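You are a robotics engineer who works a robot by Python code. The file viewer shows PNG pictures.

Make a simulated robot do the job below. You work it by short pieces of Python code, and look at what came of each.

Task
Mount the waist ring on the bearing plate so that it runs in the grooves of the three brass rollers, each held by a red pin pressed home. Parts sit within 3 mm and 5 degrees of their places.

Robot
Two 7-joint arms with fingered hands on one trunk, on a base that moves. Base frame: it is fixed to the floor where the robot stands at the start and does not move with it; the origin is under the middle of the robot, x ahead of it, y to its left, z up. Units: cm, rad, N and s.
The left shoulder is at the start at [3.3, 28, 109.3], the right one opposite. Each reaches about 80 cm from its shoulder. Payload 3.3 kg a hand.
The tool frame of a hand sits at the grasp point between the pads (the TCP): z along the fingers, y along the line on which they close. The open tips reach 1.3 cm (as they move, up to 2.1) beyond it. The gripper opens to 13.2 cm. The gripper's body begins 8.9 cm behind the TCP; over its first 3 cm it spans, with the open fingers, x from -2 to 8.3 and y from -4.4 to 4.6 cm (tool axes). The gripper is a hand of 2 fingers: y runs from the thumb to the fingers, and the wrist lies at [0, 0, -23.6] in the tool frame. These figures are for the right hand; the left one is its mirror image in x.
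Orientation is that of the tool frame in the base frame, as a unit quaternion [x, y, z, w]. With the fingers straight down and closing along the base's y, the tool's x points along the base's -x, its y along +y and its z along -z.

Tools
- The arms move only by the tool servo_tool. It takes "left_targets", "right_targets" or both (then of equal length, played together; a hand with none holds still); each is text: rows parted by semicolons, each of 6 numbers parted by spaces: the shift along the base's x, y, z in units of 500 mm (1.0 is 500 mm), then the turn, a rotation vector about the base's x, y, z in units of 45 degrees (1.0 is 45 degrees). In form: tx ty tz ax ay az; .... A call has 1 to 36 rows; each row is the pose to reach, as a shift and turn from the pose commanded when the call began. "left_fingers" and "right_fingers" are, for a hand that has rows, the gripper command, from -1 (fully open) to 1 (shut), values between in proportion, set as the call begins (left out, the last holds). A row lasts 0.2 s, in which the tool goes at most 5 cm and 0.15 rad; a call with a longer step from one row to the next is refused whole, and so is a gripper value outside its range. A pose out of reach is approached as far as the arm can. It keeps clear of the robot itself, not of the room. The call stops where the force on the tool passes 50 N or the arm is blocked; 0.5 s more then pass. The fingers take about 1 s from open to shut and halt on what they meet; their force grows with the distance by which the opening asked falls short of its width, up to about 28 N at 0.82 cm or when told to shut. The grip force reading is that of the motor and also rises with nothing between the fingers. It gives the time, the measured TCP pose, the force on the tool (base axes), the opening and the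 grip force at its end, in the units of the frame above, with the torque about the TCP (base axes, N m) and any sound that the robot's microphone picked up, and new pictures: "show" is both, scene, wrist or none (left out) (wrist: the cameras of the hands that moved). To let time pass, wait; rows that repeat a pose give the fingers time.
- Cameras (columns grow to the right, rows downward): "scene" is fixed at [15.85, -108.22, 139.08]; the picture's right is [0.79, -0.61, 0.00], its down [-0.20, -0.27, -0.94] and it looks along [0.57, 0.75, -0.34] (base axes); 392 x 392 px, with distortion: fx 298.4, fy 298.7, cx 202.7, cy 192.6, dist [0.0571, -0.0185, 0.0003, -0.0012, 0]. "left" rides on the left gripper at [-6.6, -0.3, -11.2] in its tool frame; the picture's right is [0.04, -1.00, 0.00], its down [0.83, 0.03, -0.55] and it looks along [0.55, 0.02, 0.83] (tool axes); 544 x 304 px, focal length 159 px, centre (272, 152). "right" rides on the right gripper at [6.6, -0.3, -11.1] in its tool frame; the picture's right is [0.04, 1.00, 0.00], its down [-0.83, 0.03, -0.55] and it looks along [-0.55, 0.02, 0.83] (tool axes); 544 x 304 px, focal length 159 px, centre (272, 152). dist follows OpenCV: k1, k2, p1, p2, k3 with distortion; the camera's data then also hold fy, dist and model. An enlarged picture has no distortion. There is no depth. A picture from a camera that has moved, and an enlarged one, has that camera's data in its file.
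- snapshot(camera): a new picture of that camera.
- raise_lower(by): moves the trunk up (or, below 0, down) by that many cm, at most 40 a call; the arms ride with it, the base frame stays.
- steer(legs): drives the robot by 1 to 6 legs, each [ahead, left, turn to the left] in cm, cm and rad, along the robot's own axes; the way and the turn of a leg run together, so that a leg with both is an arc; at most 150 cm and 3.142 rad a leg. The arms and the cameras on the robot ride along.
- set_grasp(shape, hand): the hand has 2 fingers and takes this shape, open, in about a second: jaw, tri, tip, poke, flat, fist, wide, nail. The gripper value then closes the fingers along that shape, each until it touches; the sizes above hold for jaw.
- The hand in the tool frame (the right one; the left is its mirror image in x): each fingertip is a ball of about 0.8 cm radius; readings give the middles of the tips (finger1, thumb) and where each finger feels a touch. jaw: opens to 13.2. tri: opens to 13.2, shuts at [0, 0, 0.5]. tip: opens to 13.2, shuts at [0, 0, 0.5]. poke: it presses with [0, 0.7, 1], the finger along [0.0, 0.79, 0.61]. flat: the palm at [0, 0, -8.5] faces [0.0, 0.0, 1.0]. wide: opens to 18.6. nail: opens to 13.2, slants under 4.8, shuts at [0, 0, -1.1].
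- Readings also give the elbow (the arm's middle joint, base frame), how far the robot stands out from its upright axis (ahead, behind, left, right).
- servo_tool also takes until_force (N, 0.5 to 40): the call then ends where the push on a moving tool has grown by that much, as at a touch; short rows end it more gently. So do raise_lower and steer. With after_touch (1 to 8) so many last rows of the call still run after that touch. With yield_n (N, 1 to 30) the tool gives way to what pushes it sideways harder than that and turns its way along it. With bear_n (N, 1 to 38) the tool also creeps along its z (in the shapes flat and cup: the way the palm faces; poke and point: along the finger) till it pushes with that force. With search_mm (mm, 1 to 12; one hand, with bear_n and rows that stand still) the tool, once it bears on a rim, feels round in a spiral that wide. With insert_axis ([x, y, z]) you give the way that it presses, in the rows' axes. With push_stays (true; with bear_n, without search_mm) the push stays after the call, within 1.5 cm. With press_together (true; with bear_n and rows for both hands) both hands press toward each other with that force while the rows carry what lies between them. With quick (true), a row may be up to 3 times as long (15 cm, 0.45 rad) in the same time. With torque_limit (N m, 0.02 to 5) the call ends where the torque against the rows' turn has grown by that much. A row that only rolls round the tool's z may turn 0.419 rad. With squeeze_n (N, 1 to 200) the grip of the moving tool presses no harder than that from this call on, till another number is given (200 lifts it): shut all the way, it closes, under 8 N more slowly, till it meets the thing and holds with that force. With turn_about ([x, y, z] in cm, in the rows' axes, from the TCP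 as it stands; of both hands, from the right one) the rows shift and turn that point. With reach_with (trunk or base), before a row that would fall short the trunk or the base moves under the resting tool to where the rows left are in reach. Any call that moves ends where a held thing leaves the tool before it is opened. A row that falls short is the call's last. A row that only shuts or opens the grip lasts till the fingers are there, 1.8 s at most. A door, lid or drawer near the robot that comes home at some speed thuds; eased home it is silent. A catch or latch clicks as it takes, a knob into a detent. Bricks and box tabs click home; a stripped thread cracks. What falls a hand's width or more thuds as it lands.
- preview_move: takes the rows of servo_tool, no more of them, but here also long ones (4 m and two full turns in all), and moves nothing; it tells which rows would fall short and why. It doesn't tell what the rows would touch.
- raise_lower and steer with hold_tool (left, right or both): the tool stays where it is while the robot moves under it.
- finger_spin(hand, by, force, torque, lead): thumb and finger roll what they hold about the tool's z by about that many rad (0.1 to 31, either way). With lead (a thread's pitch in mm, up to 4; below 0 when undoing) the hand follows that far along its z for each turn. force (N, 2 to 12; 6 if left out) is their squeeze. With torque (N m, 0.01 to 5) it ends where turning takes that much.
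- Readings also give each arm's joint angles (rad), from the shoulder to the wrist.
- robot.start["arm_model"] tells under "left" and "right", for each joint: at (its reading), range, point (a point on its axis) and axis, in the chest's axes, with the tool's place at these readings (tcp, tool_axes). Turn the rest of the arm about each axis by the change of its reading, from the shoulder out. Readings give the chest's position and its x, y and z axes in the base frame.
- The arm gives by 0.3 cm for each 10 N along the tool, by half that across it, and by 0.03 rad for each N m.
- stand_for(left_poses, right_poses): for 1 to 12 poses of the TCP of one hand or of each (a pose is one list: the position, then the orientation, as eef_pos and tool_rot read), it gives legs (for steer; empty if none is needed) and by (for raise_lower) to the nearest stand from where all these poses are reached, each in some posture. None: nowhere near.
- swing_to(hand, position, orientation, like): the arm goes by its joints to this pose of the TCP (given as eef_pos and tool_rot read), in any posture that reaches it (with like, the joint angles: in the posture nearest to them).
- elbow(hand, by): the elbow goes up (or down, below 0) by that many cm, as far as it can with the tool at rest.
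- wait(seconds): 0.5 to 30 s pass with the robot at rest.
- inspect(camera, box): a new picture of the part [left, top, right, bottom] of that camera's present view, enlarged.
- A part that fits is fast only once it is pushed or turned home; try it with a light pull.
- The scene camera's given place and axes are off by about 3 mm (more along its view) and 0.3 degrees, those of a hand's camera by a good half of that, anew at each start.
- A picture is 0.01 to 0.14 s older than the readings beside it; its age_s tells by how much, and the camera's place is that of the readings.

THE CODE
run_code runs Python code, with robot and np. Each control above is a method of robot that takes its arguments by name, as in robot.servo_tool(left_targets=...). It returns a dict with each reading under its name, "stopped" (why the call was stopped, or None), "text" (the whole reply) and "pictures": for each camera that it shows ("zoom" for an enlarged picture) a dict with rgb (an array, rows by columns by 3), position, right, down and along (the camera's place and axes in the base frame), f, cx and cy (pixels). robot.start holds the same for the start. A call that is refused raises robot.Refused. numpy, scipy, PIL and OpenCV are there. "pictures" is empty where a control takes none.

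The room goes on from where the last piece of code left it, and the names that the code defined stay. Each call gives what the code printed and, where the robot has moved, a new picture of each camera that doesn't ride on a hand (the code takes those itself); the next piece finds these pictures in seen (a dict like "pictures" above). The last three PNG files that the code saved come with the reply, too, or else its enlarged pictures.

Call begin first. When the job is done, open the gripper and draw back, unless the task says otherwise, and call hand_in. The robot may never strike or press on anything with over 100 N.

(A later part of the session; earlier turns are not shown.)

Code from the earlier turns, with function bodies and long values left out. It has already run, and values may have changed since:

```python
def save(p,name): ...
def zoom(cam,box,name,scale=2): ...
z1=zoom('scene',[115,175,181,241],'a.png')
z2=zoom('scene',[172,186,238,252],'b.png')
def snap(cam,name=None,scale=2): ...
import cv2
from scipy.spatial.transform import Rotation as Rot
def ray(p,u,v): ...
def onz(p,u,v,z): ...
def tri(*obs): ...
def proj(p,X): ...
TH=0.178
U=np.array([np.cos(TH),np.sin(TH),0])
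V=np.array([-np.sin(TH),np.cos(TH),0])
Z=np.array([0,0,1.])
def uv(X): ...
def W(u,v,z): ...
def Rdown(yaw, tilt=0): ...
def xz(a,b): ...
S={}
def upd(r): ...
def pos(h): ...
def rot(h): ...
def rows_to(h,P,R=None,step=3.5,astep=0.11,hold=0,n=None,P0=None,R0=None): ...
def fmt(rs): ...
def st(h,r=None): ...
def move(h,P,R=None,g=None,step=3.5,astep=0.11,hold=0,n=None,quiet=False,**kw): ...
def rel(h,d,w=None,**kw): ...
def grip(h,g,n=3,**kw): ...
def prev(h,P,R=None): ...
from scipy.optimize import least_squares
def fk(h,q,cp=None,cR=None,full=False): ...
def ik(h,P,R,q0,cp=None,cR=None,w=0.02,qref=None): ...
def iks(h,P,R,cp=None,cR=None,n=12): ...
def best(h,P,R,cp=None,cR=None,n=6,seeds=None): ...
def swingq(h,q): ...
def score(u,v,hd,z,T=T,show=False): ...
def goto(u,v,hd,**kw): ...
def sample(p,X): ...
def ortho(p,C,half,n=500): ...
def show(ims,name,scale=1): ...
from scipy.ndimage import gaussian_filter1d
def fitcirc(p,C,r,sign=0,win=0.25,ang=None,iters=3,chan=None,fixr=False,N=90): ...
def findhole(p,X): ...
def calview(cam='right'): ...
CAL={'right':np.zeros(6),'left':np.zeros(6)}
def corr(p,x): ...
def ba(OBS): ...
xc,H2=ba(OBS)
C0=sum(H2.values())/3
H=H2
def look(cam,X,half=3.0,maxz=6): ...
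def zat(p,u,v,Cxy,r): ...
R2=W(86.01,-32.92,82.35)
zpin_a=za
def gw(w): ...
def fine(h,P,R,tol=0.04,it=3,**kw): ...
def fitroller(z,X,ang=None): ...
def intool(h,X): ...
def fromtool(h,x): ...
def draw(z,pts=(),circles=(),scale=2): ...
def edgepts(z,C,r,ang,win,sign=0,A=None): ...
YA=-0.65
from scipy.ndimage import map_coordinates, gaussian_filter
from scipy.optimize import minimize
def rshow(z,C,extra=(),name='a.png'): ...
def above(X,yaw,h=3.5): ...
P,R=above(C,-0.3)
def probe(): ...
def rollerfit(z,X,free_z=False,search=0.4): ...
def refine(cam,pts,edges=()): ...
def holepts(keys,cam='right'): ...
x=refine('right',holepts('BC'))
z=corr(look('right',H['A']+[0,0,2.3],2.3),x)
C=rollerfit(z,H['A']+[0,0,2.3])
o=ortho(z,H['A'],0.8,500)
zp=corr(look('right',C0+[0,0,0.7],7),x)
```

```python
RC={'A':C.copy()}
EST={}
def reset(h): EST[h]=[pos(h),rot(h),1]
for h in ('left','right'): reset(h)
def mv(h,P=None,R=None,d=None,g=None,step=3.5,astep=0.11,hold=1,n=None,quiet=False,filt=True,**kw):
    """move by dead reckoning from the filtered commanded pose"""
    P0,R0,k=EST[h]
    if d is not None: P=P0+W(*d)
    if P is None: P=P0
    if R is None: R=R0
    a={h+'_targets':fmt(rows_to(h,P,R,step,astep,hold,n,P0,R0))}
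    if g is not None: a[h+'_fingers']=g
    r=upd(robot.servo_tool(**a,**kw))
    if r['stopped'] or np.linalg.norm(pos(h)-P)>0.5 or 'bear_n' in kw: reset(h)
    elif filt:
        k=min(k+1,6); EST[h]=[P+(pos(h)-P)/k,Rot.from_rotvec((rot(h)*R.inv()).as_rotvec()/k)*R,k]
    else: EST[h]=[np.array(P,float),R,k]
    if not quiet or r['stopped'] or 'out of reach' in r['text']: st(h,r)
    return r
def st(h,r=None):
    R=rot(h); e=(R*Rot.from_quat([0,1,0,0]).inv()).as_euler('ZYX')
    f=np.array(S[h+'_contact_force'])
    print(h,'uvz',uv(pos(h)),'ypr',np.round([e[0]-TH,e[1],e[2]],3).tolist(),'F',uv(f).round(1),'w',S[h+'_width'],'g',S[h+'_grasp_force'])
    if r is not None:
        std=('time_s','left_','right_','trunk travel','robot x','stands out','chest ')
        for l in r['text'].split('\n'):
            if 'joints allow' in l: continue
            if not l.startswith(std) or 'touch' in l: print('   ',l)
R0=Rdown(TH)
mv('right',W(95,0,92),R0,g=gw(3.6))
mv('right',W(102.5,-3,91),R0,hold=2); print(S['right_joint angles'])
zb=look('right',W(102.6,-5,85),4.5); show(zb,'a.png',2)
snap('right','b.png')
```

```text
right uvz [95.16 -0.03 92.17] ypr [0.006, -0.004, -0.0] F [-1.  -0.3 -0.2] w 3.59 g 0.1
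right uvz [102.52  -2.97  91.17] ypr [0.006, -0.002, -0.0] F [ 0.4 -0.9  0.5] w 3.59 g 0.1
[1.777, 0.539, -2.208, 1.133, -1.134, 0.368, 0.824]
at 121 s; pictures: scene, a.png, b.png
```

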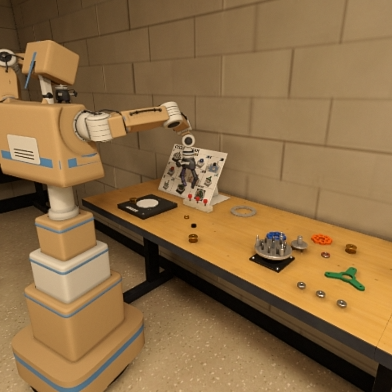

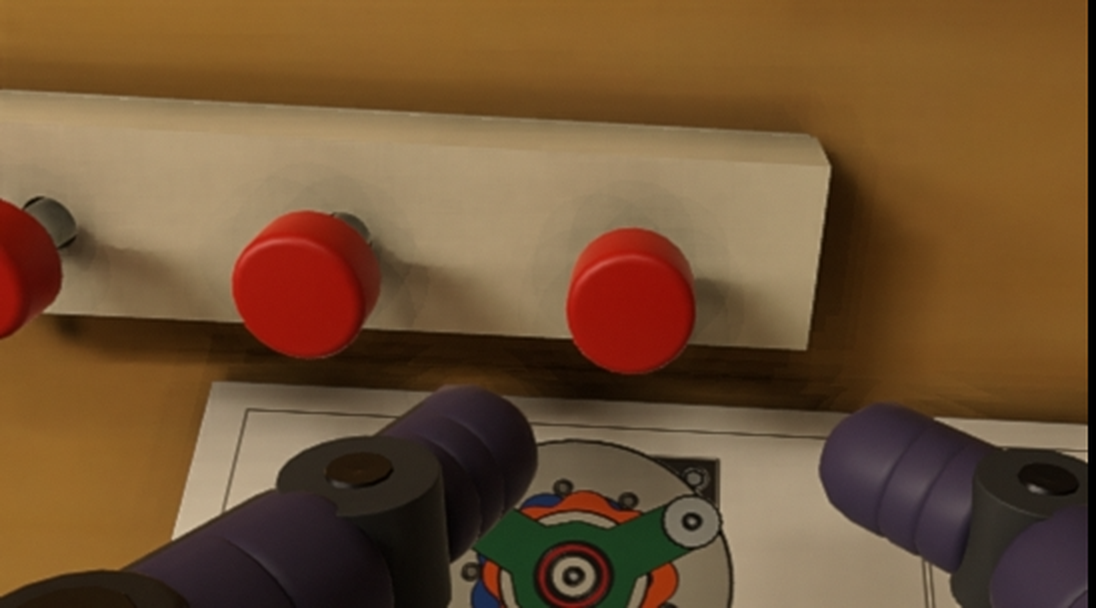

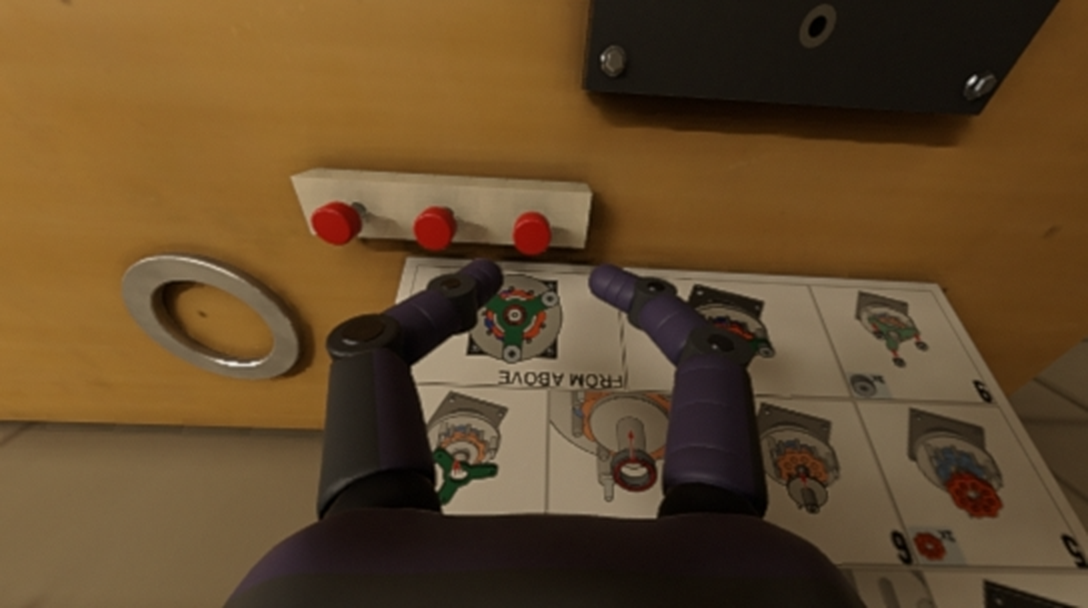

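```python
za=zpin_a
Xm,e=tri((zb,298/2,299/2),(za,524/2,364/2)); print(uv(Xm),e)
Xl,e=tri((zb,630/2,314/2),(za,855/2,378/2)); print(uv(Xl),e)
Xc,e=tri((zb,831/2,166/2),(za,1062/2,177/2)); print('holder top',uv(Xc),e)
Xc2,e=tri((zb,806/2,349/2),(za,1013/2,277/2)); print(uv(Xc2),e)
for px in ((214,216),(526,230),(833,245)): print('holder hole',uv(onz(za,px[0]/2,px[1]/2,Xc[2])))
print('head dia',np.linalg.norm(onz(zb,566/2,308/2,Xl[2]-0.15)-onz(zb,695/2,308/2,Xl[2]-0.15)))
print('shaft',np.linalg.norm(onz(za,503/2,245/2,Xc[2]+0.3)-onz(za,549/2,245/2,Xc[2]+0.3)),'hole',np.linalg.norm(onz(za,499/2,230/2,Xc[2])-onz(za,553/2,230/2,Xc[2])))
for r in (0.8,1.0): print('head bottom',r,zat(za,525/2,256/2,Xm,r),zat(zb,632/2,228/2,Xl,r))
show(cv2.resize(z2['rgb'][35:130,85:225],None,fx=7,fy=7,interpolation=cv2.INTER_CUBIC),'a.png')
```

```text
[102.31  -9.08  85.65] [0.08, 0.08]
[102.35  -3.64  85.67] [0.04, 0.04]
holder top [100.58  -0.13  82.63] [0.04, 0.04]
[104.39   0.28  81.55] [0.41, 0.41]
holder hole [102.11 -14.45  82.63]
holder hole [102.2   -9.02  82.63]
holder hole [102.32  -3.55  82.63]
head dia 2.1571613031756174
shaft 0.8043157631375332 hole 0.9496366127364612
head bottom 0.8 83.93920436708405 83.71737661490724
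head bottom 1.0 84.13509772163815 84.35273161034971
at 121 s; pictures: a.png
```

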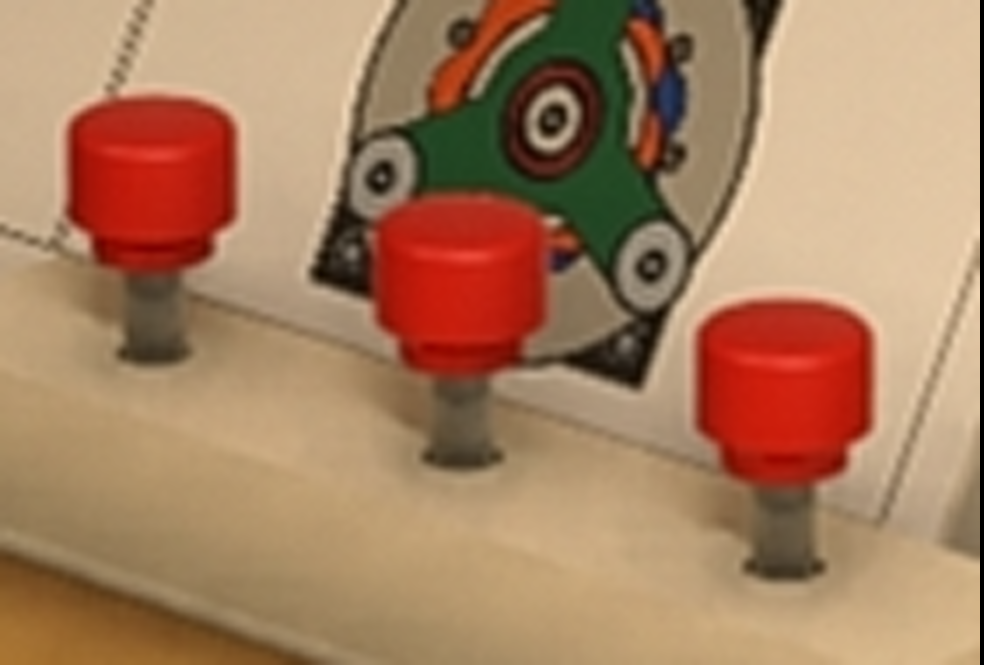

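```python
MNT=[]
def note_mount():
    p=corr(robot.snapshot(camera='right')['pictures']['right'],CAL['right'])
    A=Rot.from_matrix(np.array([p['right'],p['down'],p['along']]).T)
    MNT.append(np.r_[intool('right',p['position']),(rot('right').inv()*A).as_rotvec()])
_mv=mv
def mv(h,*a,**k):
    r=_mv(h,*a,**k)
    if h=='right' and not r['stopped']: note_mount()
    return r
# earlier probe samples (uncorrected camera), brought into the corrected frame
for t,w in [([6.64,-0.2,-11.01],[-0.4688,-0.4452,1.4832]),([6.52,-0.19,-11.14],[-0.4668,-0.4461,1.4831]),([6.7,-0.22,-11.11],[-0.4663,-0.4448,1.4819]),([6.53,-0.29,-11.31],[-0.4682,-0.4455,1.4818]),([6.73,-0.26,-11.31],[-0.4695,-0.4439,1.4819]),([6.71,-0.35,-11.12],[-0.4694,-0.4456,1.4805]),([6.54,-0.29,-11.17],[-0.4698,-0.4444,1.4813])]:
    A=Rot.from_rotvec(w); MNT.append(np.r_[np.array(t)+A.apply(xc[:3]),(A*Rot.from_rotvec(xc[3:])).as_rotvec()])
def toolof(z):
    m=np.mean(MNT,0); A=Rot.from_matrix(np.array([z['right'],z['down'],z['along']]).T); R=A*Rot.from_rotvec(m[3:]).inv()
    return np.array(z['position'])-R.apply(m[:3]),R
def it(z,X): P,R=toolof(z); return R.inv().apply(np.array(X)-P)
def ft(z,x): P,R=toolof(z); return R.apply(x)+P
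red=lambda im:(im[...,0]-1.6*im[...,1])/(im[...,0]+im[...,1]+20)*200
def headfit(z,X):
    """top centre of an upright pin's head from the far half of its outline (z is kept)"""
    d=(np.array(z['position'])-X); a0=np.degrees(np.arctan2(d@V,d@U))+180
    c,r,e,_=fitcirc(z,X-[0,0,0.1],1.08,-1,0.4,ang=a0+np.linspace(-95,95,60),chan=red,iters=4)
    return c+[0,0,0.1],r,e
PIN=[Xl,Xm,2*Xm-Xl]
mv('right',Xl+[0,0,1.5],R0,step=1.5)
z=look('right',Xl,2.5); c,r,e=headfit(z,Xl); print(uv(c),r,e,it(z,c))
t=it(z,c); mv('right',d=[-t[0],t[1],t[2]-0.0-0.15],step=0.6)
z=look('right',Xl,2.5); c,r,e=headfit(z,Xl); print(uv(c),r,e,it(z,c)); print(S['right_fingertips'])
show(draw(z,[c,ft(z,[0,2.6,0.5]),ft(z,[0,-2.6,0.5])],[(c-[0,0,.1],1.08),(c-[0,0,1.3],1.1)]),'a.png')
```

```text
right uvz [102.39  -3.58  87.29] ypr [0.006, -0.002, -0.0] F [0.1 0.7 0.6] w 3.59 g 0.0
[102.39  -3.71  85.67] 1.053843453266759 0.00459227392109518 [-0.02 -0.06  1.52]
right uvz [102.46  -3.63  88.64] ypr [0.006, -0.004, -0.0] F [ 0.5 -0.1 -0.8] w 3.59 g 0.1
[102.26  -3.64  85.67] 1.062854220994634 0.004557603347718708 [0.04 0.05 2.89]
[[-0.02, 2.59, 0.47], [0.04, -2.62, 0.52]]
at 123 s; pictures: scene, a.png
```

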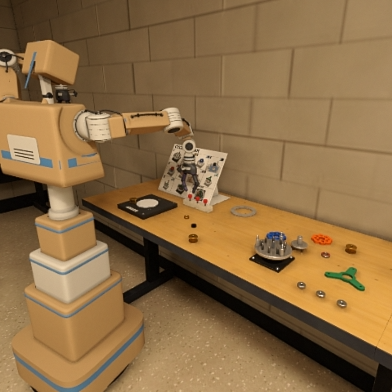

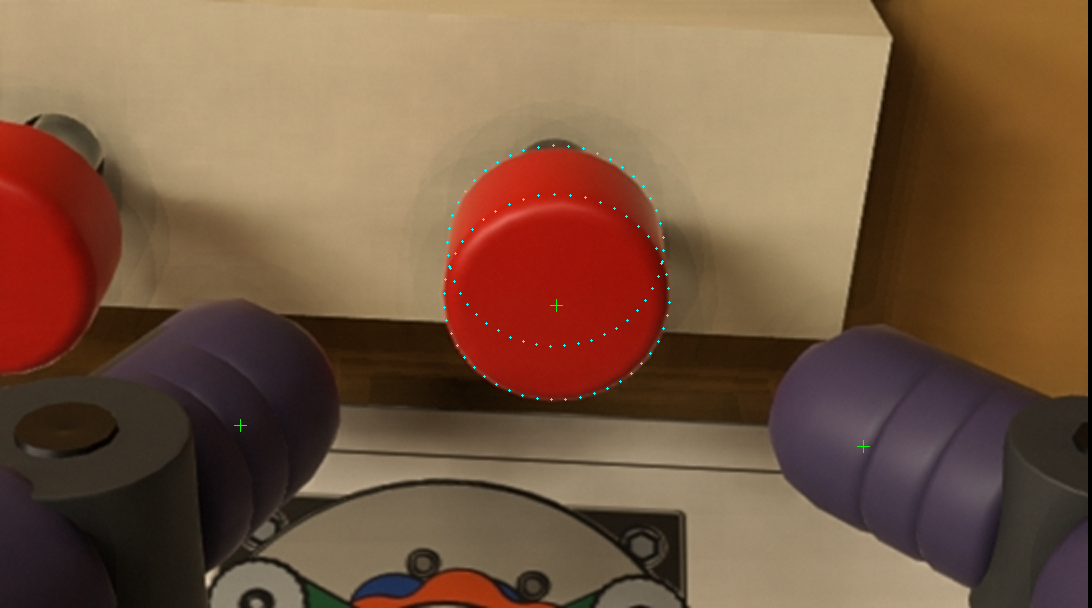

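```python
mv('right',d=[-0.03,0.0,-3.04],g=gw(3.1),step=0.6,until_force=4)
z=look('right',Xl,2.5); c,r,e=headfit(z,Xl); print(uv(c),r,e,it(z,c))
r=grip('right',1,n=6,squeeze_n=14); print(S['right_fingertips'])
z=look('right',Xl,2.5); c,r,e=headfit(z,Xl); print(uv(c),r,e,it(z,c))
show(draw(z,[c],[(c-[0,0,.1],1.08),(c-[0,0,1.3],1.1)]),'a.png')
mv('right',d=[0,0,4.0],step=0.5,until_force=12)
z=look('right',ft(robot.snapshot(camera='right')['pictures']['right'],[0,0,2]),3); show(z,'b.png',2)
zs=look('scene',fromtool('right',[0,0,1]),6); show(zs,'c.png',2)
```

```text
right uvz [102.28  -3.71  85.44] ypr [0.006, -0.002, -0.0] F [-0.5 -1.  -0.3] w 3.19 g 0.0
[102.46  -3.72  85.67] 1.0475464425964913 0.005129776448949852 [-0.01 -0.02 -0.19]
right uvz [102.28  -3.71  85.46] ypr [0.006, -0.004, -0.0] F [-0.3 -0.1  0.2] w 1.75 g 13.7
    right_touch: [[-0.04, 1.22, 0.41], [-0.06, -1.0, 0.5]]
[[-0.01, 1.71, 0.46], [-0.03, -1.49, 0.41]]
[102.52  -3.56  85.67] 1.0619430611135348 0.00634152416453726 [-0.06  0.13 -0.17]
right uvz [102.42  -3.7   89.43] ypr [0.006, -0.002, 0.002] F [-0.6 -0.3  0.1] w 1.75 g 13.7
    right_touch: [[-0.03, 1.24, 0.34], [-0.1, -0.94, 0.56]]
at 129 s; pictures: scene, a.png, b.png, c.png
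```

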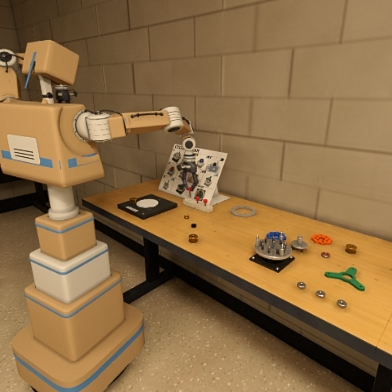

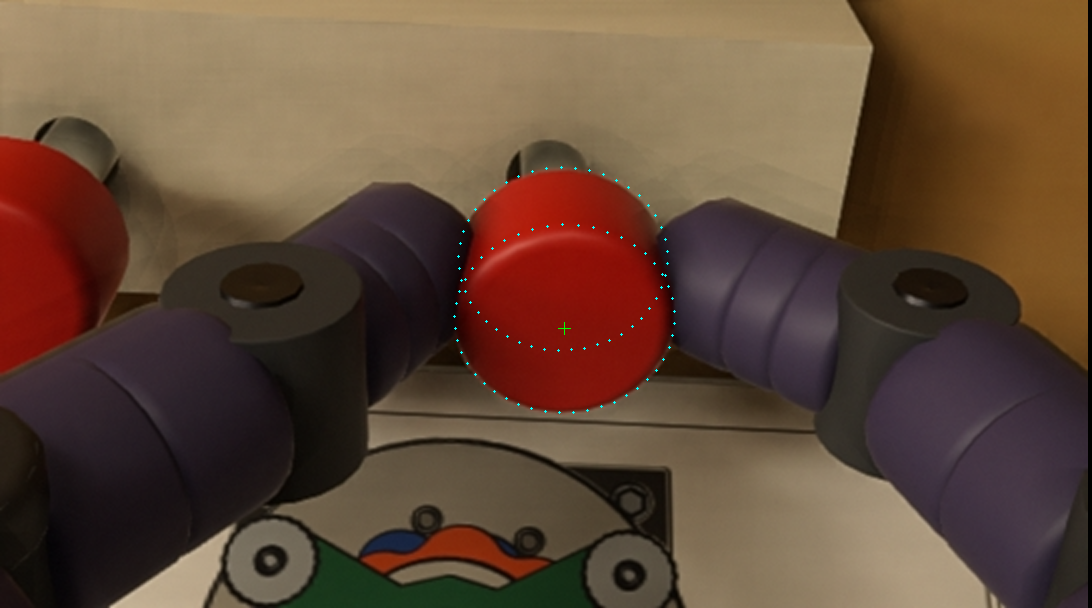

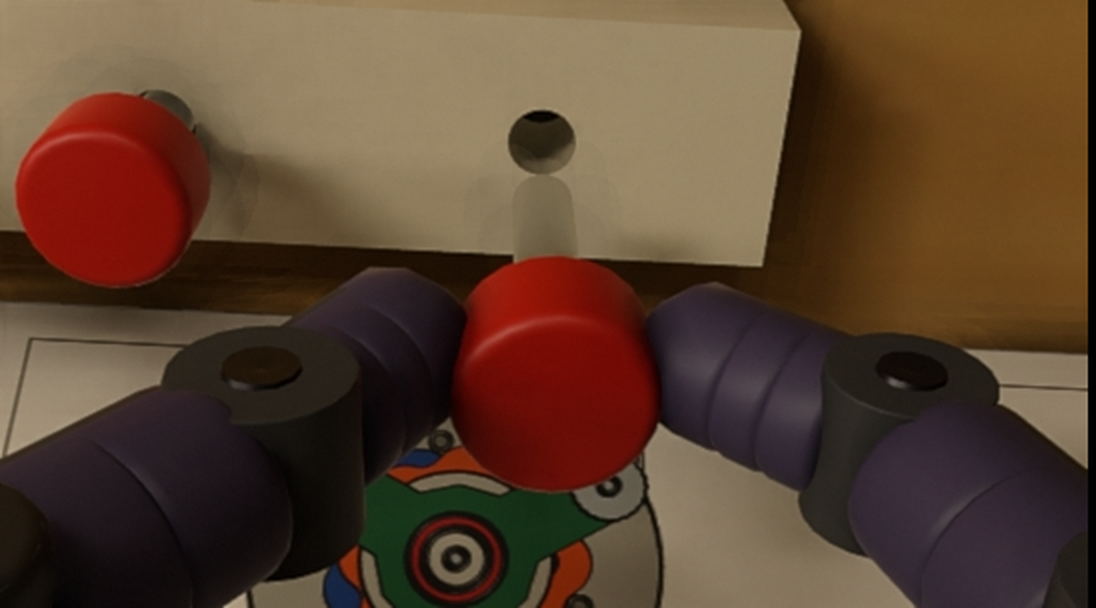

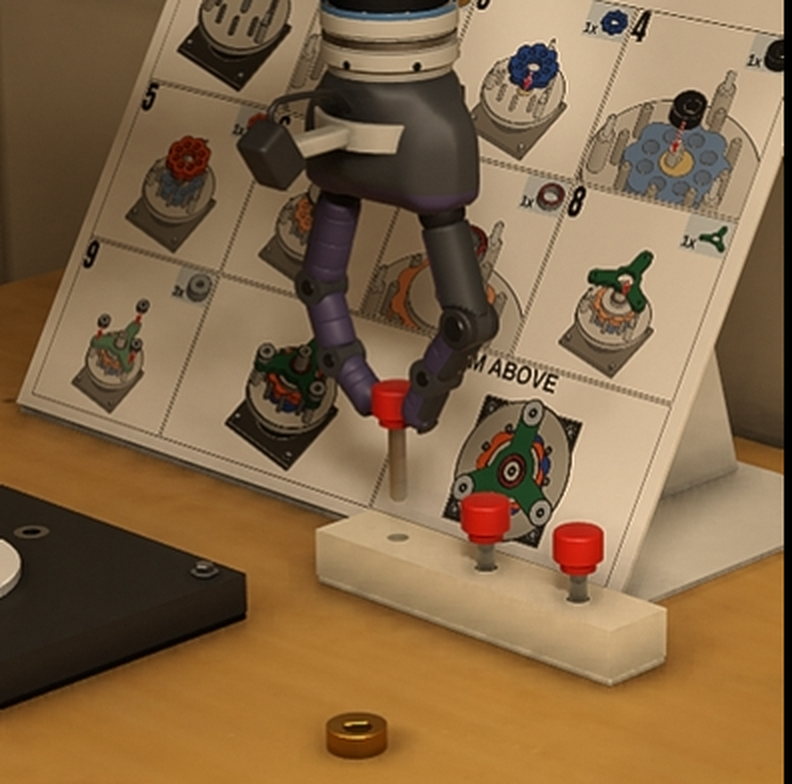

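```python
def zline(p,px,Cxy):
    o,d=ray(p,*px); t=((np.array(Cxy[:2])-o[:2])@d[:2])/(d[:2]@d[:2]); X=o+t*d; return X[2],float(np.cross(d[:2]/np.linalg.norm(d[:2]),(X-Cxy)[:2]))
hz=zline(zs,(398/2,537/2),Xl); tz=zline(zs,(398/2,498/2),Xl); top=zline(zs,(392/2,386/2),Xl); print(hz,tz,top,'tip above holder',tz[0]-hz[0],'len',top[0]-tz[0])
mv('right',d=[-4,3,3])
mv('right',np.r_[RC['A'][:2],91.5],Rdown(TH+YA),hold=2)
def snapc(cam): return corr(robot.snapshot(camera=cam)['pictures'][cam],CAL[cam]) if cam in CAL else robot.snapshot(camera=cam)['pictures'][cam]
z=look('right',RC['A']+[0,0,2],2.5); show(z,'a.png',2)
zs=look('scene',RC['A']+[0,0,3],5); show(zs,'b.png',2)
```

```text
(np.float64(81.51495999054441), -0.11750386537546648) (np.float64(83.39135194903682), -0.14421991706767345) (np.float64(88.70305566743623), 0.04643375037190024) tip above holder 1.8763919584924054 len 5.311703718399414
right uvz [98.4  -0.66 92.48] ypr [0.002, -0.001, 0.008] F [-0.7  0.3 -0.8] w 1.75 g 14.0
    right_touch: [[0.0, 1.21, 0.42], [-0.13, -1.04, 0.51]]
right uvz [80.44 16.79 91.44] ypr [-0.656, 0.004, -0.001] F [-0.3  0.2 -0.2] w 1.81 g 14.2
    right_touch: [[-0.11, 1.17, 0.42], [-0.15, -0.93, 0.52]]
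at 133 s; pictures: scene, a.png, b.png
```

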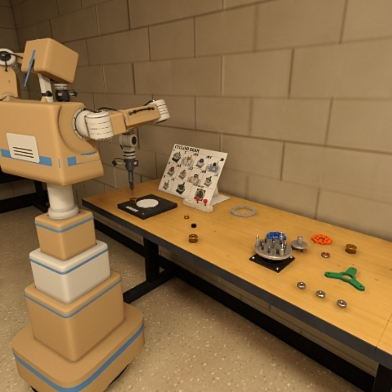

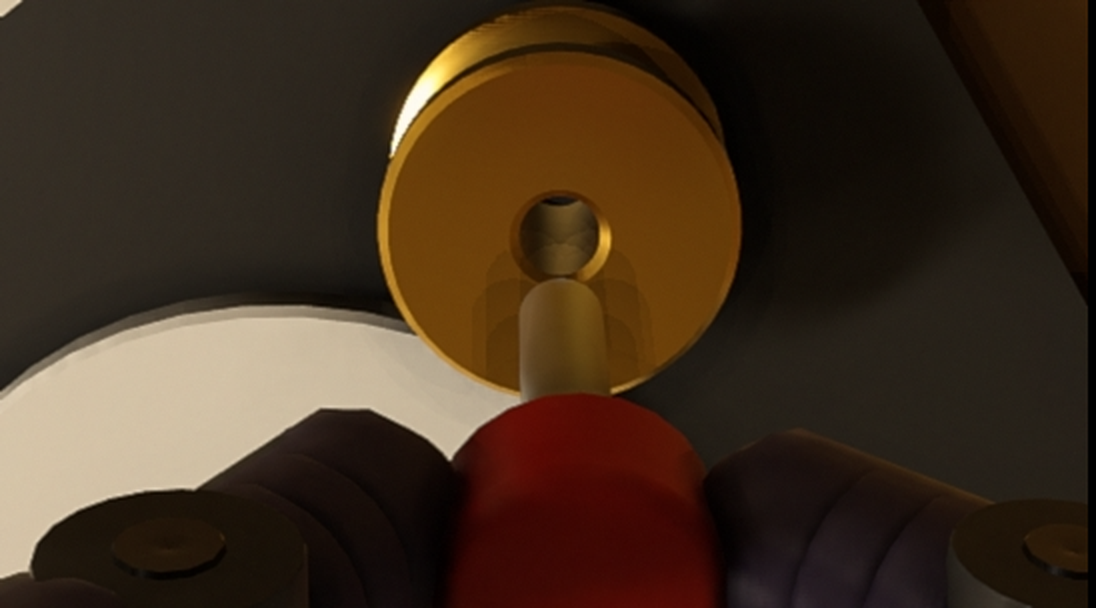

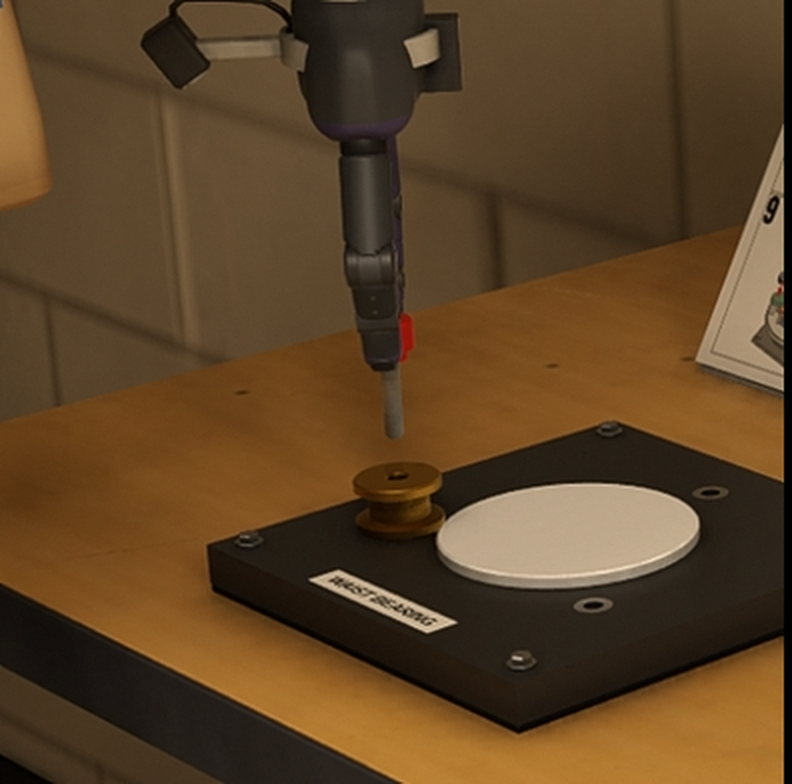

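```python
pts=[(z1,np.array([217,326])/2,H['A']),(z1,np.array([406,405])/2,H['B']),(z1,np.array([522,294])/2,H['C']),(z2,np.array([469,482])/2,R2),
     (zs,np.array([593,605])/2,H['B']),(zs,np.array([710,493])/2,H['C']),(zs,np.array([398,476])/2,RC['A']),(z2,np.array([301,135])/2,Xm),(z2,np.array([213,107])/2,Xl)]
def f(x): return np.r_[np.concatenate([(proj(corr(z_,x),X)[0]-px)/0.7 for z_,px,X in pts]),x/[0.4,0.4,0.6,0.007,0.007,0.007]]
o=least_squares(f,np.zeros(6),x_scale=[.1,.1,.1,.002,.002,.002]); print(o.x.round(4).tolist(),(o.fun[:-6]*0.7).round(1))
CAL['scene']=o.x; zs=corr(zs,o.x)
def shaftplane(z,A,B,n=14,win=0.75):
    """plane through the camera and the shaft's axis, from its two outlines between the guessed points A and B"""
    o=np.array(z['position']); ax=(B-A)/np.linalg.norm(B-A); mids=[]; ws=[]
    for t in np.linspace(0,1,n):
        X=A+(B-A)*t; s_=np.cross(ax,X-o); s_/=np.linalg.norm(s_); s=np.linspace(-win,win,151)
        im=np.mean([sample(z,(X+dz*ax+s[:,None]*s_)[None])[0].astype(float) for dz in(-0.04,0,0.04)],0)
        d=np.linalg.norm(gaussian_filter1d(np.log(im+10),2.0,axis=0,order=1),axis=1)
        best=max((np.sqrt(d[i]*d[i+w]),i,w) for w in range(72,86) for i in range(0,151-w))
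        mids.append(X+s_*(s[best[1]]+s[best[1]+best[2]])/2); ws.append(best[2]*0.01)
    mids=np.array(mids); D=mids-o; D/=np.linalg.norm(D,axis=1)[:,None]
    nrm=np.linalg.svd(D)[2][-1]; res=(mids-o)@nrm
    k=np.abs(res)<max(0.015,2*np.median(np.abs(res))); nrm=np.linalg.svd(D[k])[2][-1]
    return nrm,o,mids,np.median(ws),np.abs(((mids-o)@nrm)[k]).max()
def pinaxis(z,zs,lo=4.7):
    n1,o1,m1,w1,e1=shaftplane(z,ft(z,[0,0,3.2]),ft(z,[0,0,lo]))
    n2,o2,m2,w2,e2=shaftplane(zs,ft(z,[0,0,2.0]),ft(z,[0,0,lo]))
    at=lambda zz: np.linalg.solve(np.array([n1,n2,Z]),[n1@o1,n2@o2,zz])
    print('shaft w',w1,w2,'res',round(e1,3),round(e2,3))
    return at,m1,m2
at,m1,m2=pinaxis(z,zs)
zt=ft(z,[0,0,5.1])[2]; tip=at(zt); print('tip',it(z,tip),'head',it(z,at(zt+4.6)),'slope',uv(at(zt+1)-tip).round(3).tolist())
C=rollerfit(z,RC['A']); print('roller',uv(C-RC['A']),'tip-roller',uv(tip-C))
show(draw(z,list(m1)+[tip,C],[(tip,0.3),(tip+[0,0,0.2],0.39)]),'a.png'); show(draw(zs,[m2[0],m2[-1],tip,C],scale=4)[500:1200,500:1100],'b.png')
```

```text
[-0.1658, 0.2541, -0.1231, 0.008, 0.0004, -0.004] [ 0.3 -0.2  0.3  0.4  0.4  0.6 -0.1  0.5 -0.1  0.2  0.5  0.  -0.7 -0.4 -0.4 -0.3 -0.3 -0.9]
shaft w 0.795 0.84 res 0.011 0.192
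tip [-0.23  0.09  5.1 ] head [0.02 0.17 0.5 ] slope [-0.029, 0.047, 1.0]
roller [0.03 0.11 0.  ] tip-roller [ 0.15 -0.11  1.96]
at 133 s; pictures: a.png, b.png
```

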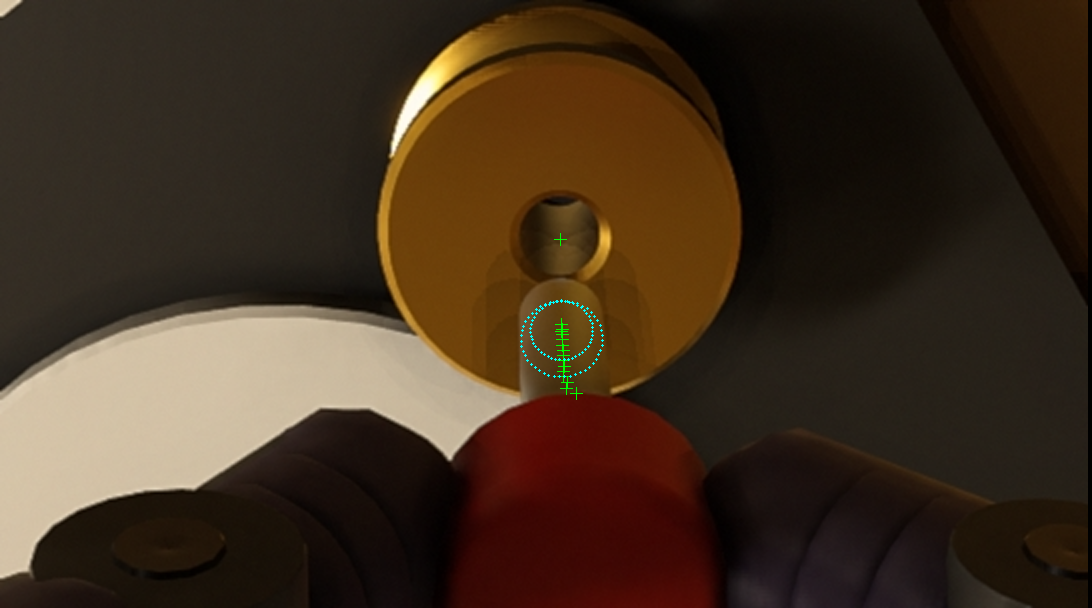

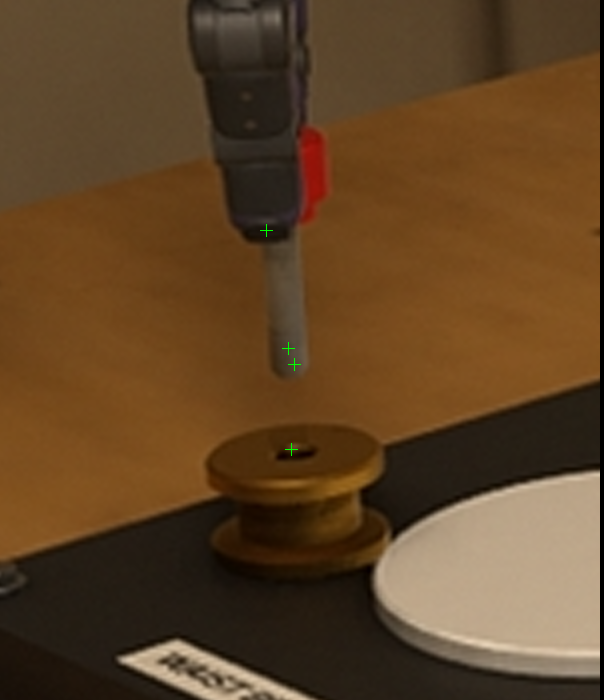

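```python
mv('right',d=[0.04,-0.01,-1.4],step=0.5,filt=False)
z=look('right',RC['A']+[0,0,1],2.5); zs=look('scene',RC['A']+[0,0,2],5)
show([z['rgb'][:,130:420],zs['rgb'][50:354,60:340]],'a.png',2)
r=mv('right',d=[0,0,-1.6],step=0.1,filt=False,until_force=3)
z=look('right',RC['A']+[0,0,1],2.5); zs=look('scene',RC['A']+[0,0,2],5)
show([z['rgb'][:,130:420],zs['rgb'][50:354,60:340]],'b.png',2)
```

```text
right uvz [80.6  16.87 90.1 ] ypr [-0.652, 0.004, -0.001] F [-0.6 -0.3 -0.1] w 1.81 g 13.5
    right_touch: [[-0.12, 1.19, 0.43], [-0.12, -0.95, 0.48]]
right uvz [80.75 16.7  88.42] ypr [-0.654, 0.004, 0.001] F [ 0.5 -0.3  0.2] w 1.8 g 14.3
    right_touch: [[-0.1, 1.27, 0.38], [-0.14, -0.98, 0.49]]
at 138 s; pictures: scene, a.png, b.png
```

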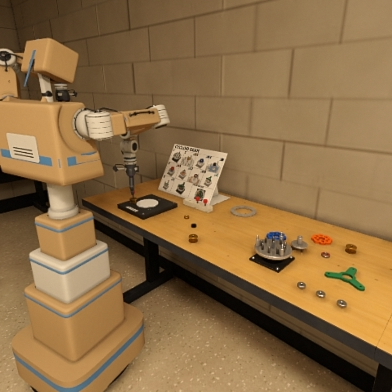

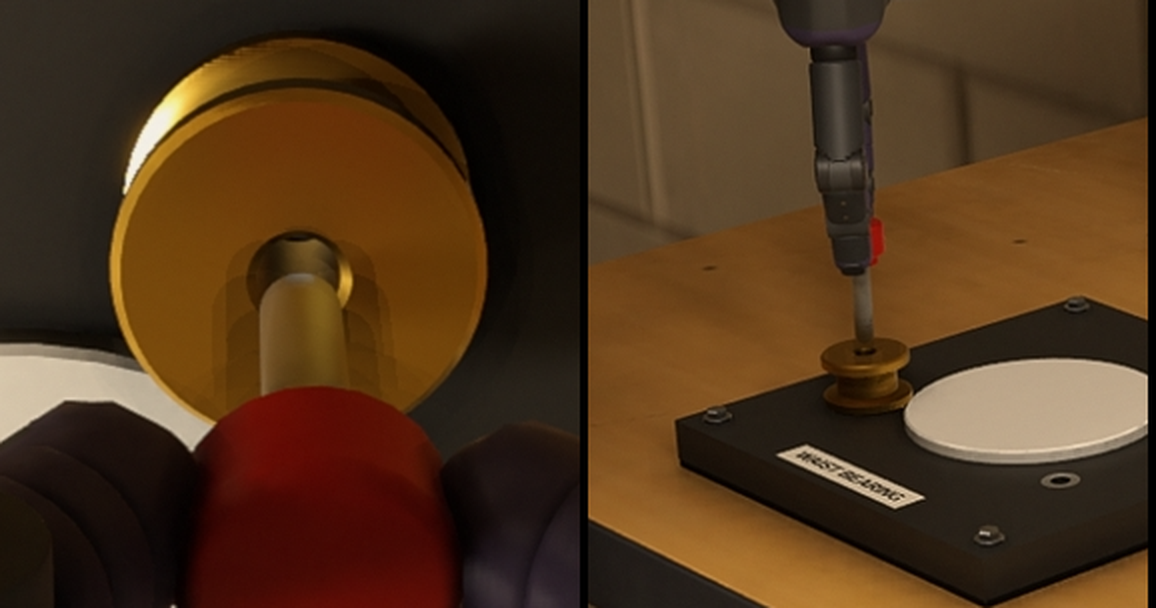

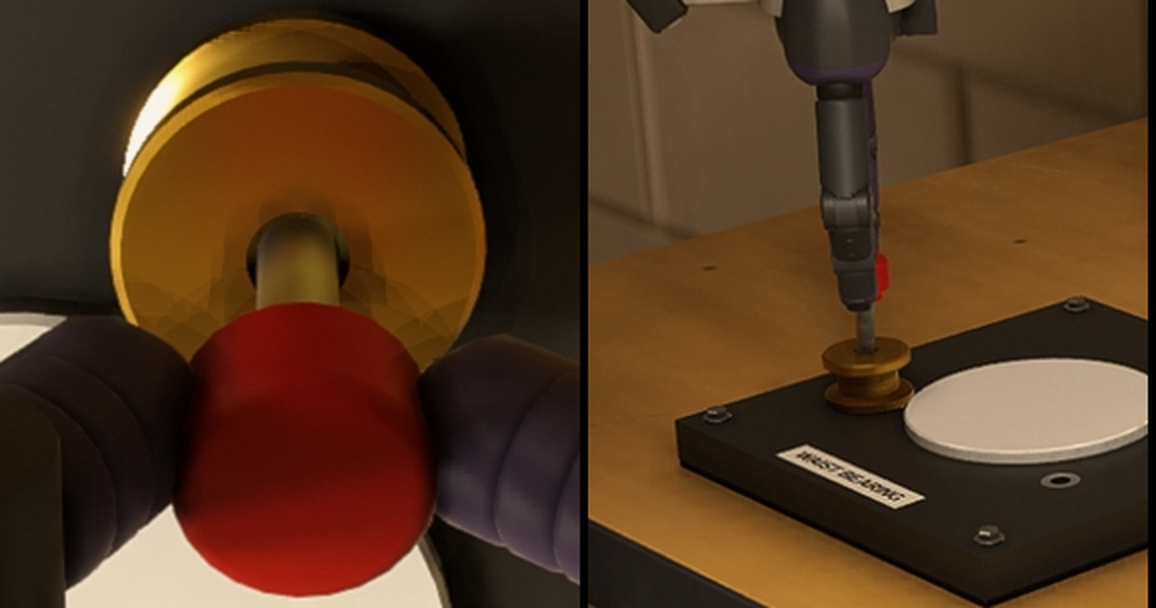

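```python
mv('right',d=[0.04,0.05,-0.5],step=0.15,filt=False,until_force=4)
r=mv('right',d=[0,0,-1.9],step=0.1,filt=False,until_force=6)
r=upd(robot.wait(seconds=0.5)); st('right',r)
def both(X,name):
    z=look('right',X+[0,0,1],2.8); zs=look('scene',X+[0,0,2],5)
    show([z['rgb'][:,110:440],zs['rgb'][50:354,60:340]],name,1.8); return z,zs
z,zs=both(RC['A'],'a.png'); C=rollerfit(z,RC['A']); print(uv(C-H['A']))
```

```text
right uvz [80.78 16.88 88.14] ypr [-0.654, 0.004, -0.001] F [-0.3  0.4  0.9] w 1.8 g 13.5
    right_touch: [[-0.07, 1.23, 0.42], [-0.12, -1.05, 0.48]]
    stopped in row 5 (right hand): the force on the tool changed by as much as was asked; the commanded pose now lies on the row's line, as far along as the tool got
right uvz [80.74 16.94 87.58] ypr [-0.654, 0.004, -0.001] F [-1.   0.1  1.5] w 1.84 g 14.2
    right_touch: [[-0.14, 1.22, 0.42], [-0.14, -0.92, 0.54]]
    stopped in row 13 (right hand): the force on the tool changed by as much as was asked; the commanded pose now lies on the row's line, as far along as the tool got
right uvz [80.77 16.91 87.59] ypr [-0.652, 0.002, 0.001] F [-2.5  0.3  1.1] w 1.84 g 13.8
    right_touch: [[-0.1, 1.17, 0.36], [-0.1, -0.95, 0.56]]
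[-0.04  0.04  2.3 ]
at 143 s; pictures: scene, a.png
```

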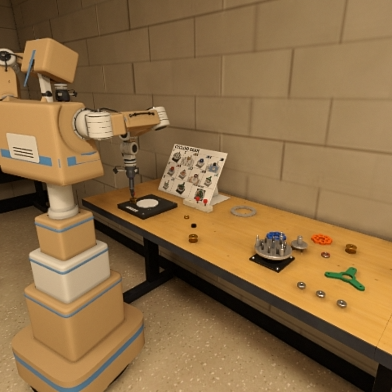

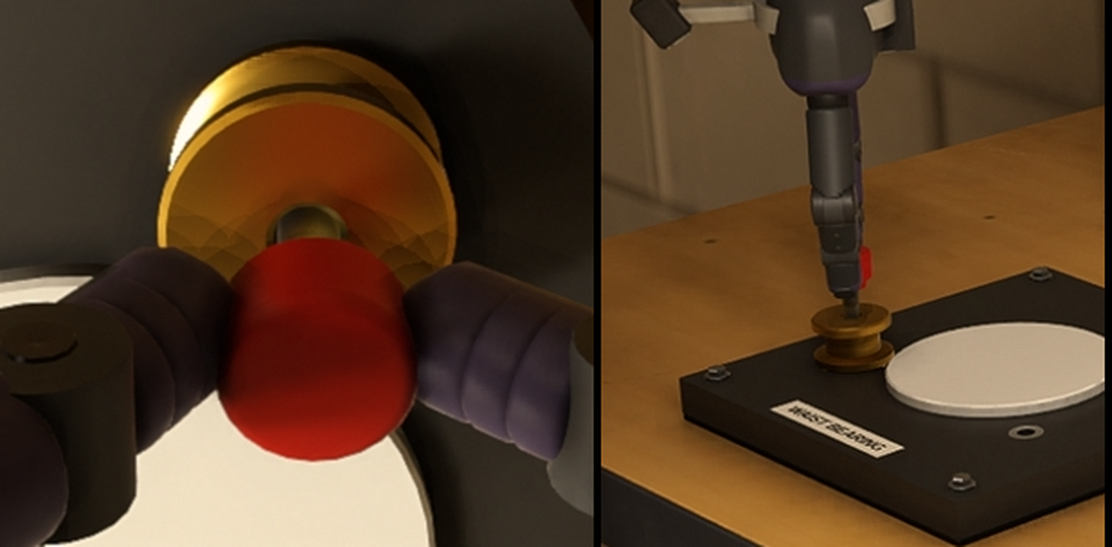

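```python
snap('right','a.png')
pts=holepts('BC'); x=refine('right',pts); print(len(pts),x.round(4).tolist())
z=corr(look('right',RC['A'],2.8),x); C=rollerfit(z,RC['A']); print(uv(C-H['A']))
c,r,e=headfit(z,ft(z,[0,0.1,-0.17])); print('head',it(z,c),r,e,uv(c-H['A']))
rshow(z,C,[H['A']],'b.png')
r=upd(robot.wait(seconds=1.5)); st('right',r); print(S['right_moment'])
```

```text
hole B not seen 0.1881304383277893 0.042040843604217226
1 [0.0028, 0.0468, -0.0122, -0.0005, 0.0, 0.0]
[0.   0.01 2.3 ]
head [-0.09  0.13 -0.17] 1.0584241218289312 0.004307115602286471 [0.12 0.02 5.6 ]
right uvz [80.78 16.89 87.59] ypr [-0.652, 0.002, 0.001] F [-2.3  0.6  1.2] w 1.84 g 13.8
    right_touch: [[-0.11, 1.22, 0.35], [-0.11, -1.05, 0.48]]
[-0.03, 0.03, 0.02]
at 144 s; pictures: scene, a.png, b.png
```

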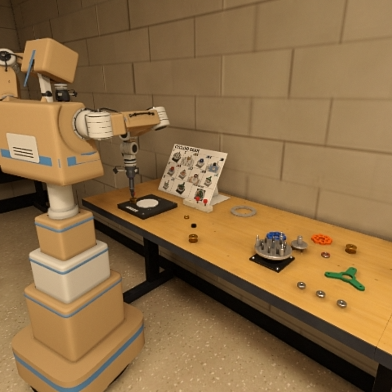

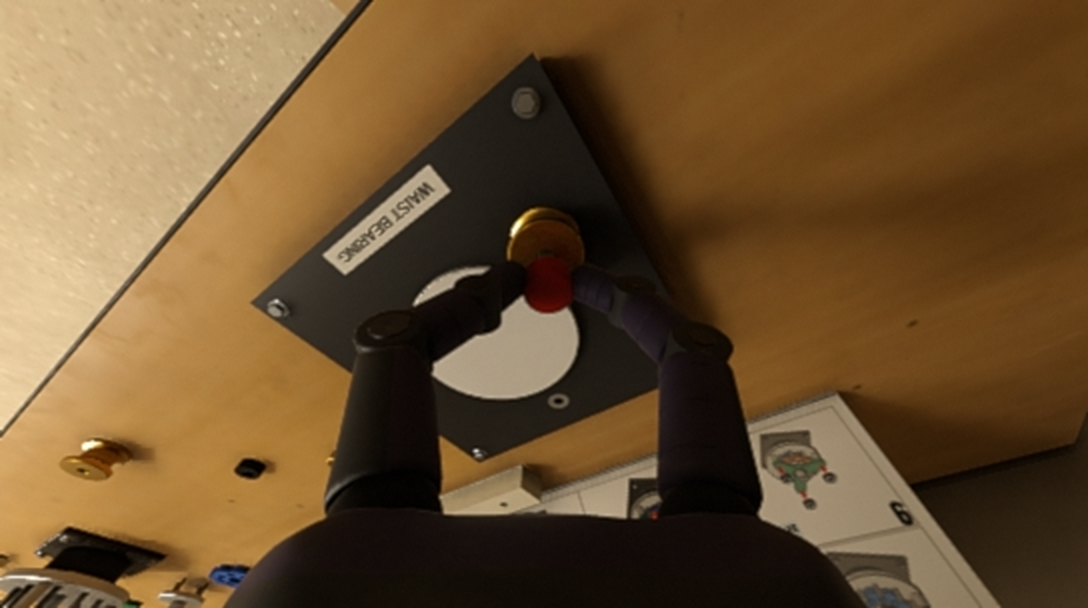

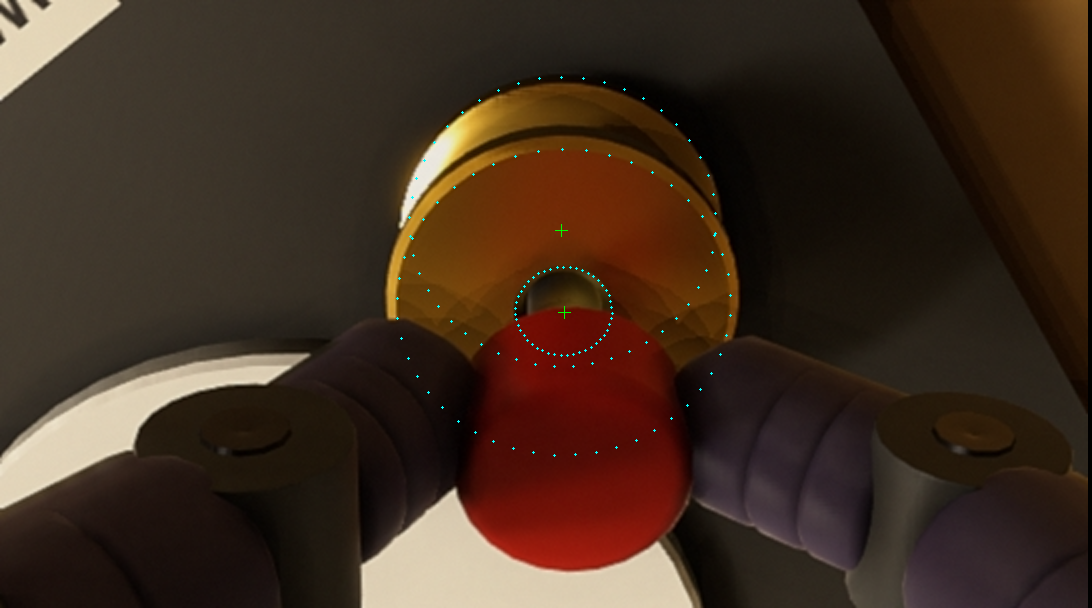

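```python
mv('right',d=[-0.1,-0.01,0],n=2,filt=False,hold=2)
r=mv('right',d=[0,0,-1.5],step=0.1,filt=False,until_force=12)
r=upd(robot.wait(seconds=0.5)); st('right',r)
z,zs=both(RC['A'],'a.png'); C=rollerfit(z,RC['A']); print(uv(C-H['A']))
c,r,e=headfit(z,ft(z,[0,0.1,-0.17])); print('head',it(z,c),r,e,uv(c-H['A']))
```

```text
right uvz [80.63 16.75 87.58] ypr [-0.652, 0.002, 0.001] F [-0.1  0.7  0.5] w 1.84 g 14.2
    right_touch: [[-0.04, 1.21, 0.48], [-0.12, -1.0, 0.46]]
right uvz [80.53 16.76 87.33] ypr [-0.654, 0.002, -0.0] F [-0.5 -0.4  2.9] w 1.88 g 13.9
    right_touch: [[-0.01, 1.25, 0.47], [-0.1, -0.98, 0.42]]
    stopped in row 8 (right hand): the force on the tool changed by as much as was asked; the commanded pose now lies on the row's line, as far along as the tool got
right uvz [80.53 16.72 87.32] ypr [-0.652, 0.004, 0.001] F [0.3 0.7 3.4] w 1.87 g 14.5
    right_touch: [[-0.05, 1.2, 0.42], [-0.02, -0.99, 0.44]]
[0.08 0.03 2.3 ]
head [-0.14  0.17 -0.17] 1.0625057820481552 0.004406487641755663 [0.1  0.04 5.57]
at 148 s; pictures: scene, a.png
```

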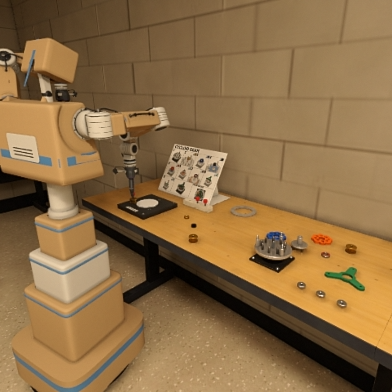

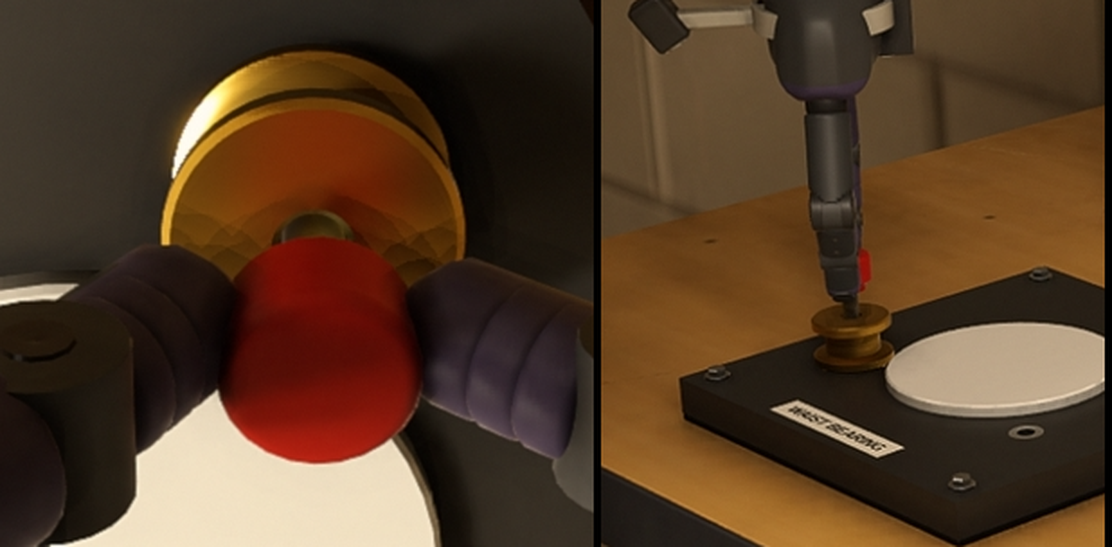

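```python
st('left'); print(S['left_joint angles'])
RL=Rdown(TH+np.pi/2,-0.7); PLv=W(81,31,87)
for m,q_ in best('left',PLv,RL,n=8): print(m,q_)
reset('left')
rs=rows_to('left',W(80,50,108),Rdown(TH+0.9,-0.3)); print(robot.preview_move(left_targets=fmt(rs))['text'])
rs=rows_to('left',PLv,RL); print(len(rs),robot.preview_move(left_targets=fmt(rs))['text'])
```

```text
left uvz [ 72.34  62.09 122.92] ypr [0.202, 0.0, 0.0] F [-0.2 -0.5  0.2] w 13.17 g 0.1
[2.868, 0.548, -2.384, 1.829, -1.436, 0.972, -2.251]
0.62 [ 1.19  0.4  -1.59  1.58 -0.85  0.08 -0.7 ]
every row is in reach
left fingertips at the last pose, as now bent (base frame): [[63.4, 66.5, 107.5], [76.5, 59.5, 107.5]]
14 every row is in reach
left fingertips at the last pose, as now bent (base frame): [[67.1, 43.0, 86.6], [81.7, 45.6, 86.6]]
at 148 s; pictures: scene
```

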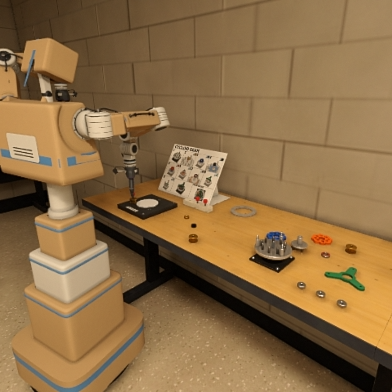

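```python
mv('left',W(80,45,102),Rdown(TH+1.2,-0.45),step=3)
mv('left',W(81,32,86),RL,step=2,hold=2); st('right'); print(S['left_joint angles'])
snap('left','a.png')
zl=look('left',RC['A']+[0,0,0.7],3.5); show(zl['rgb'][::-1,::-1],'b.png',2)
```

```text
left uvz [ 80.05  44.76 102.07] ypr [1.199, 0.454, 0.003] F [-0.4 -0.3  0. ] w 13.17 g 0.1
    right_touch: [[-0.1, 1.19, 0.43], [-0.1, -0.87, 0.4]]
left uvz [81.02 31.77 85.99] ypr [1.57, 0.697, -0.0] F [-0.   0.4 -0.1] w 13.17 g 0.0
    right_touch: [[-0.04, 1.21, 0.41], [-0.11, -0.93, 0.4]]
right uvz [80.6  16.76 87.24] ypr [-0.654, 0.003, 0.005] F [-0.7  0.8  4. ] w 1.91 g 13.9
[1.382, 0.386, -1.95, 1.613, -0.536, 0.176, -0.567]
at 153 s; pictures: scene, a.png, b.png
```

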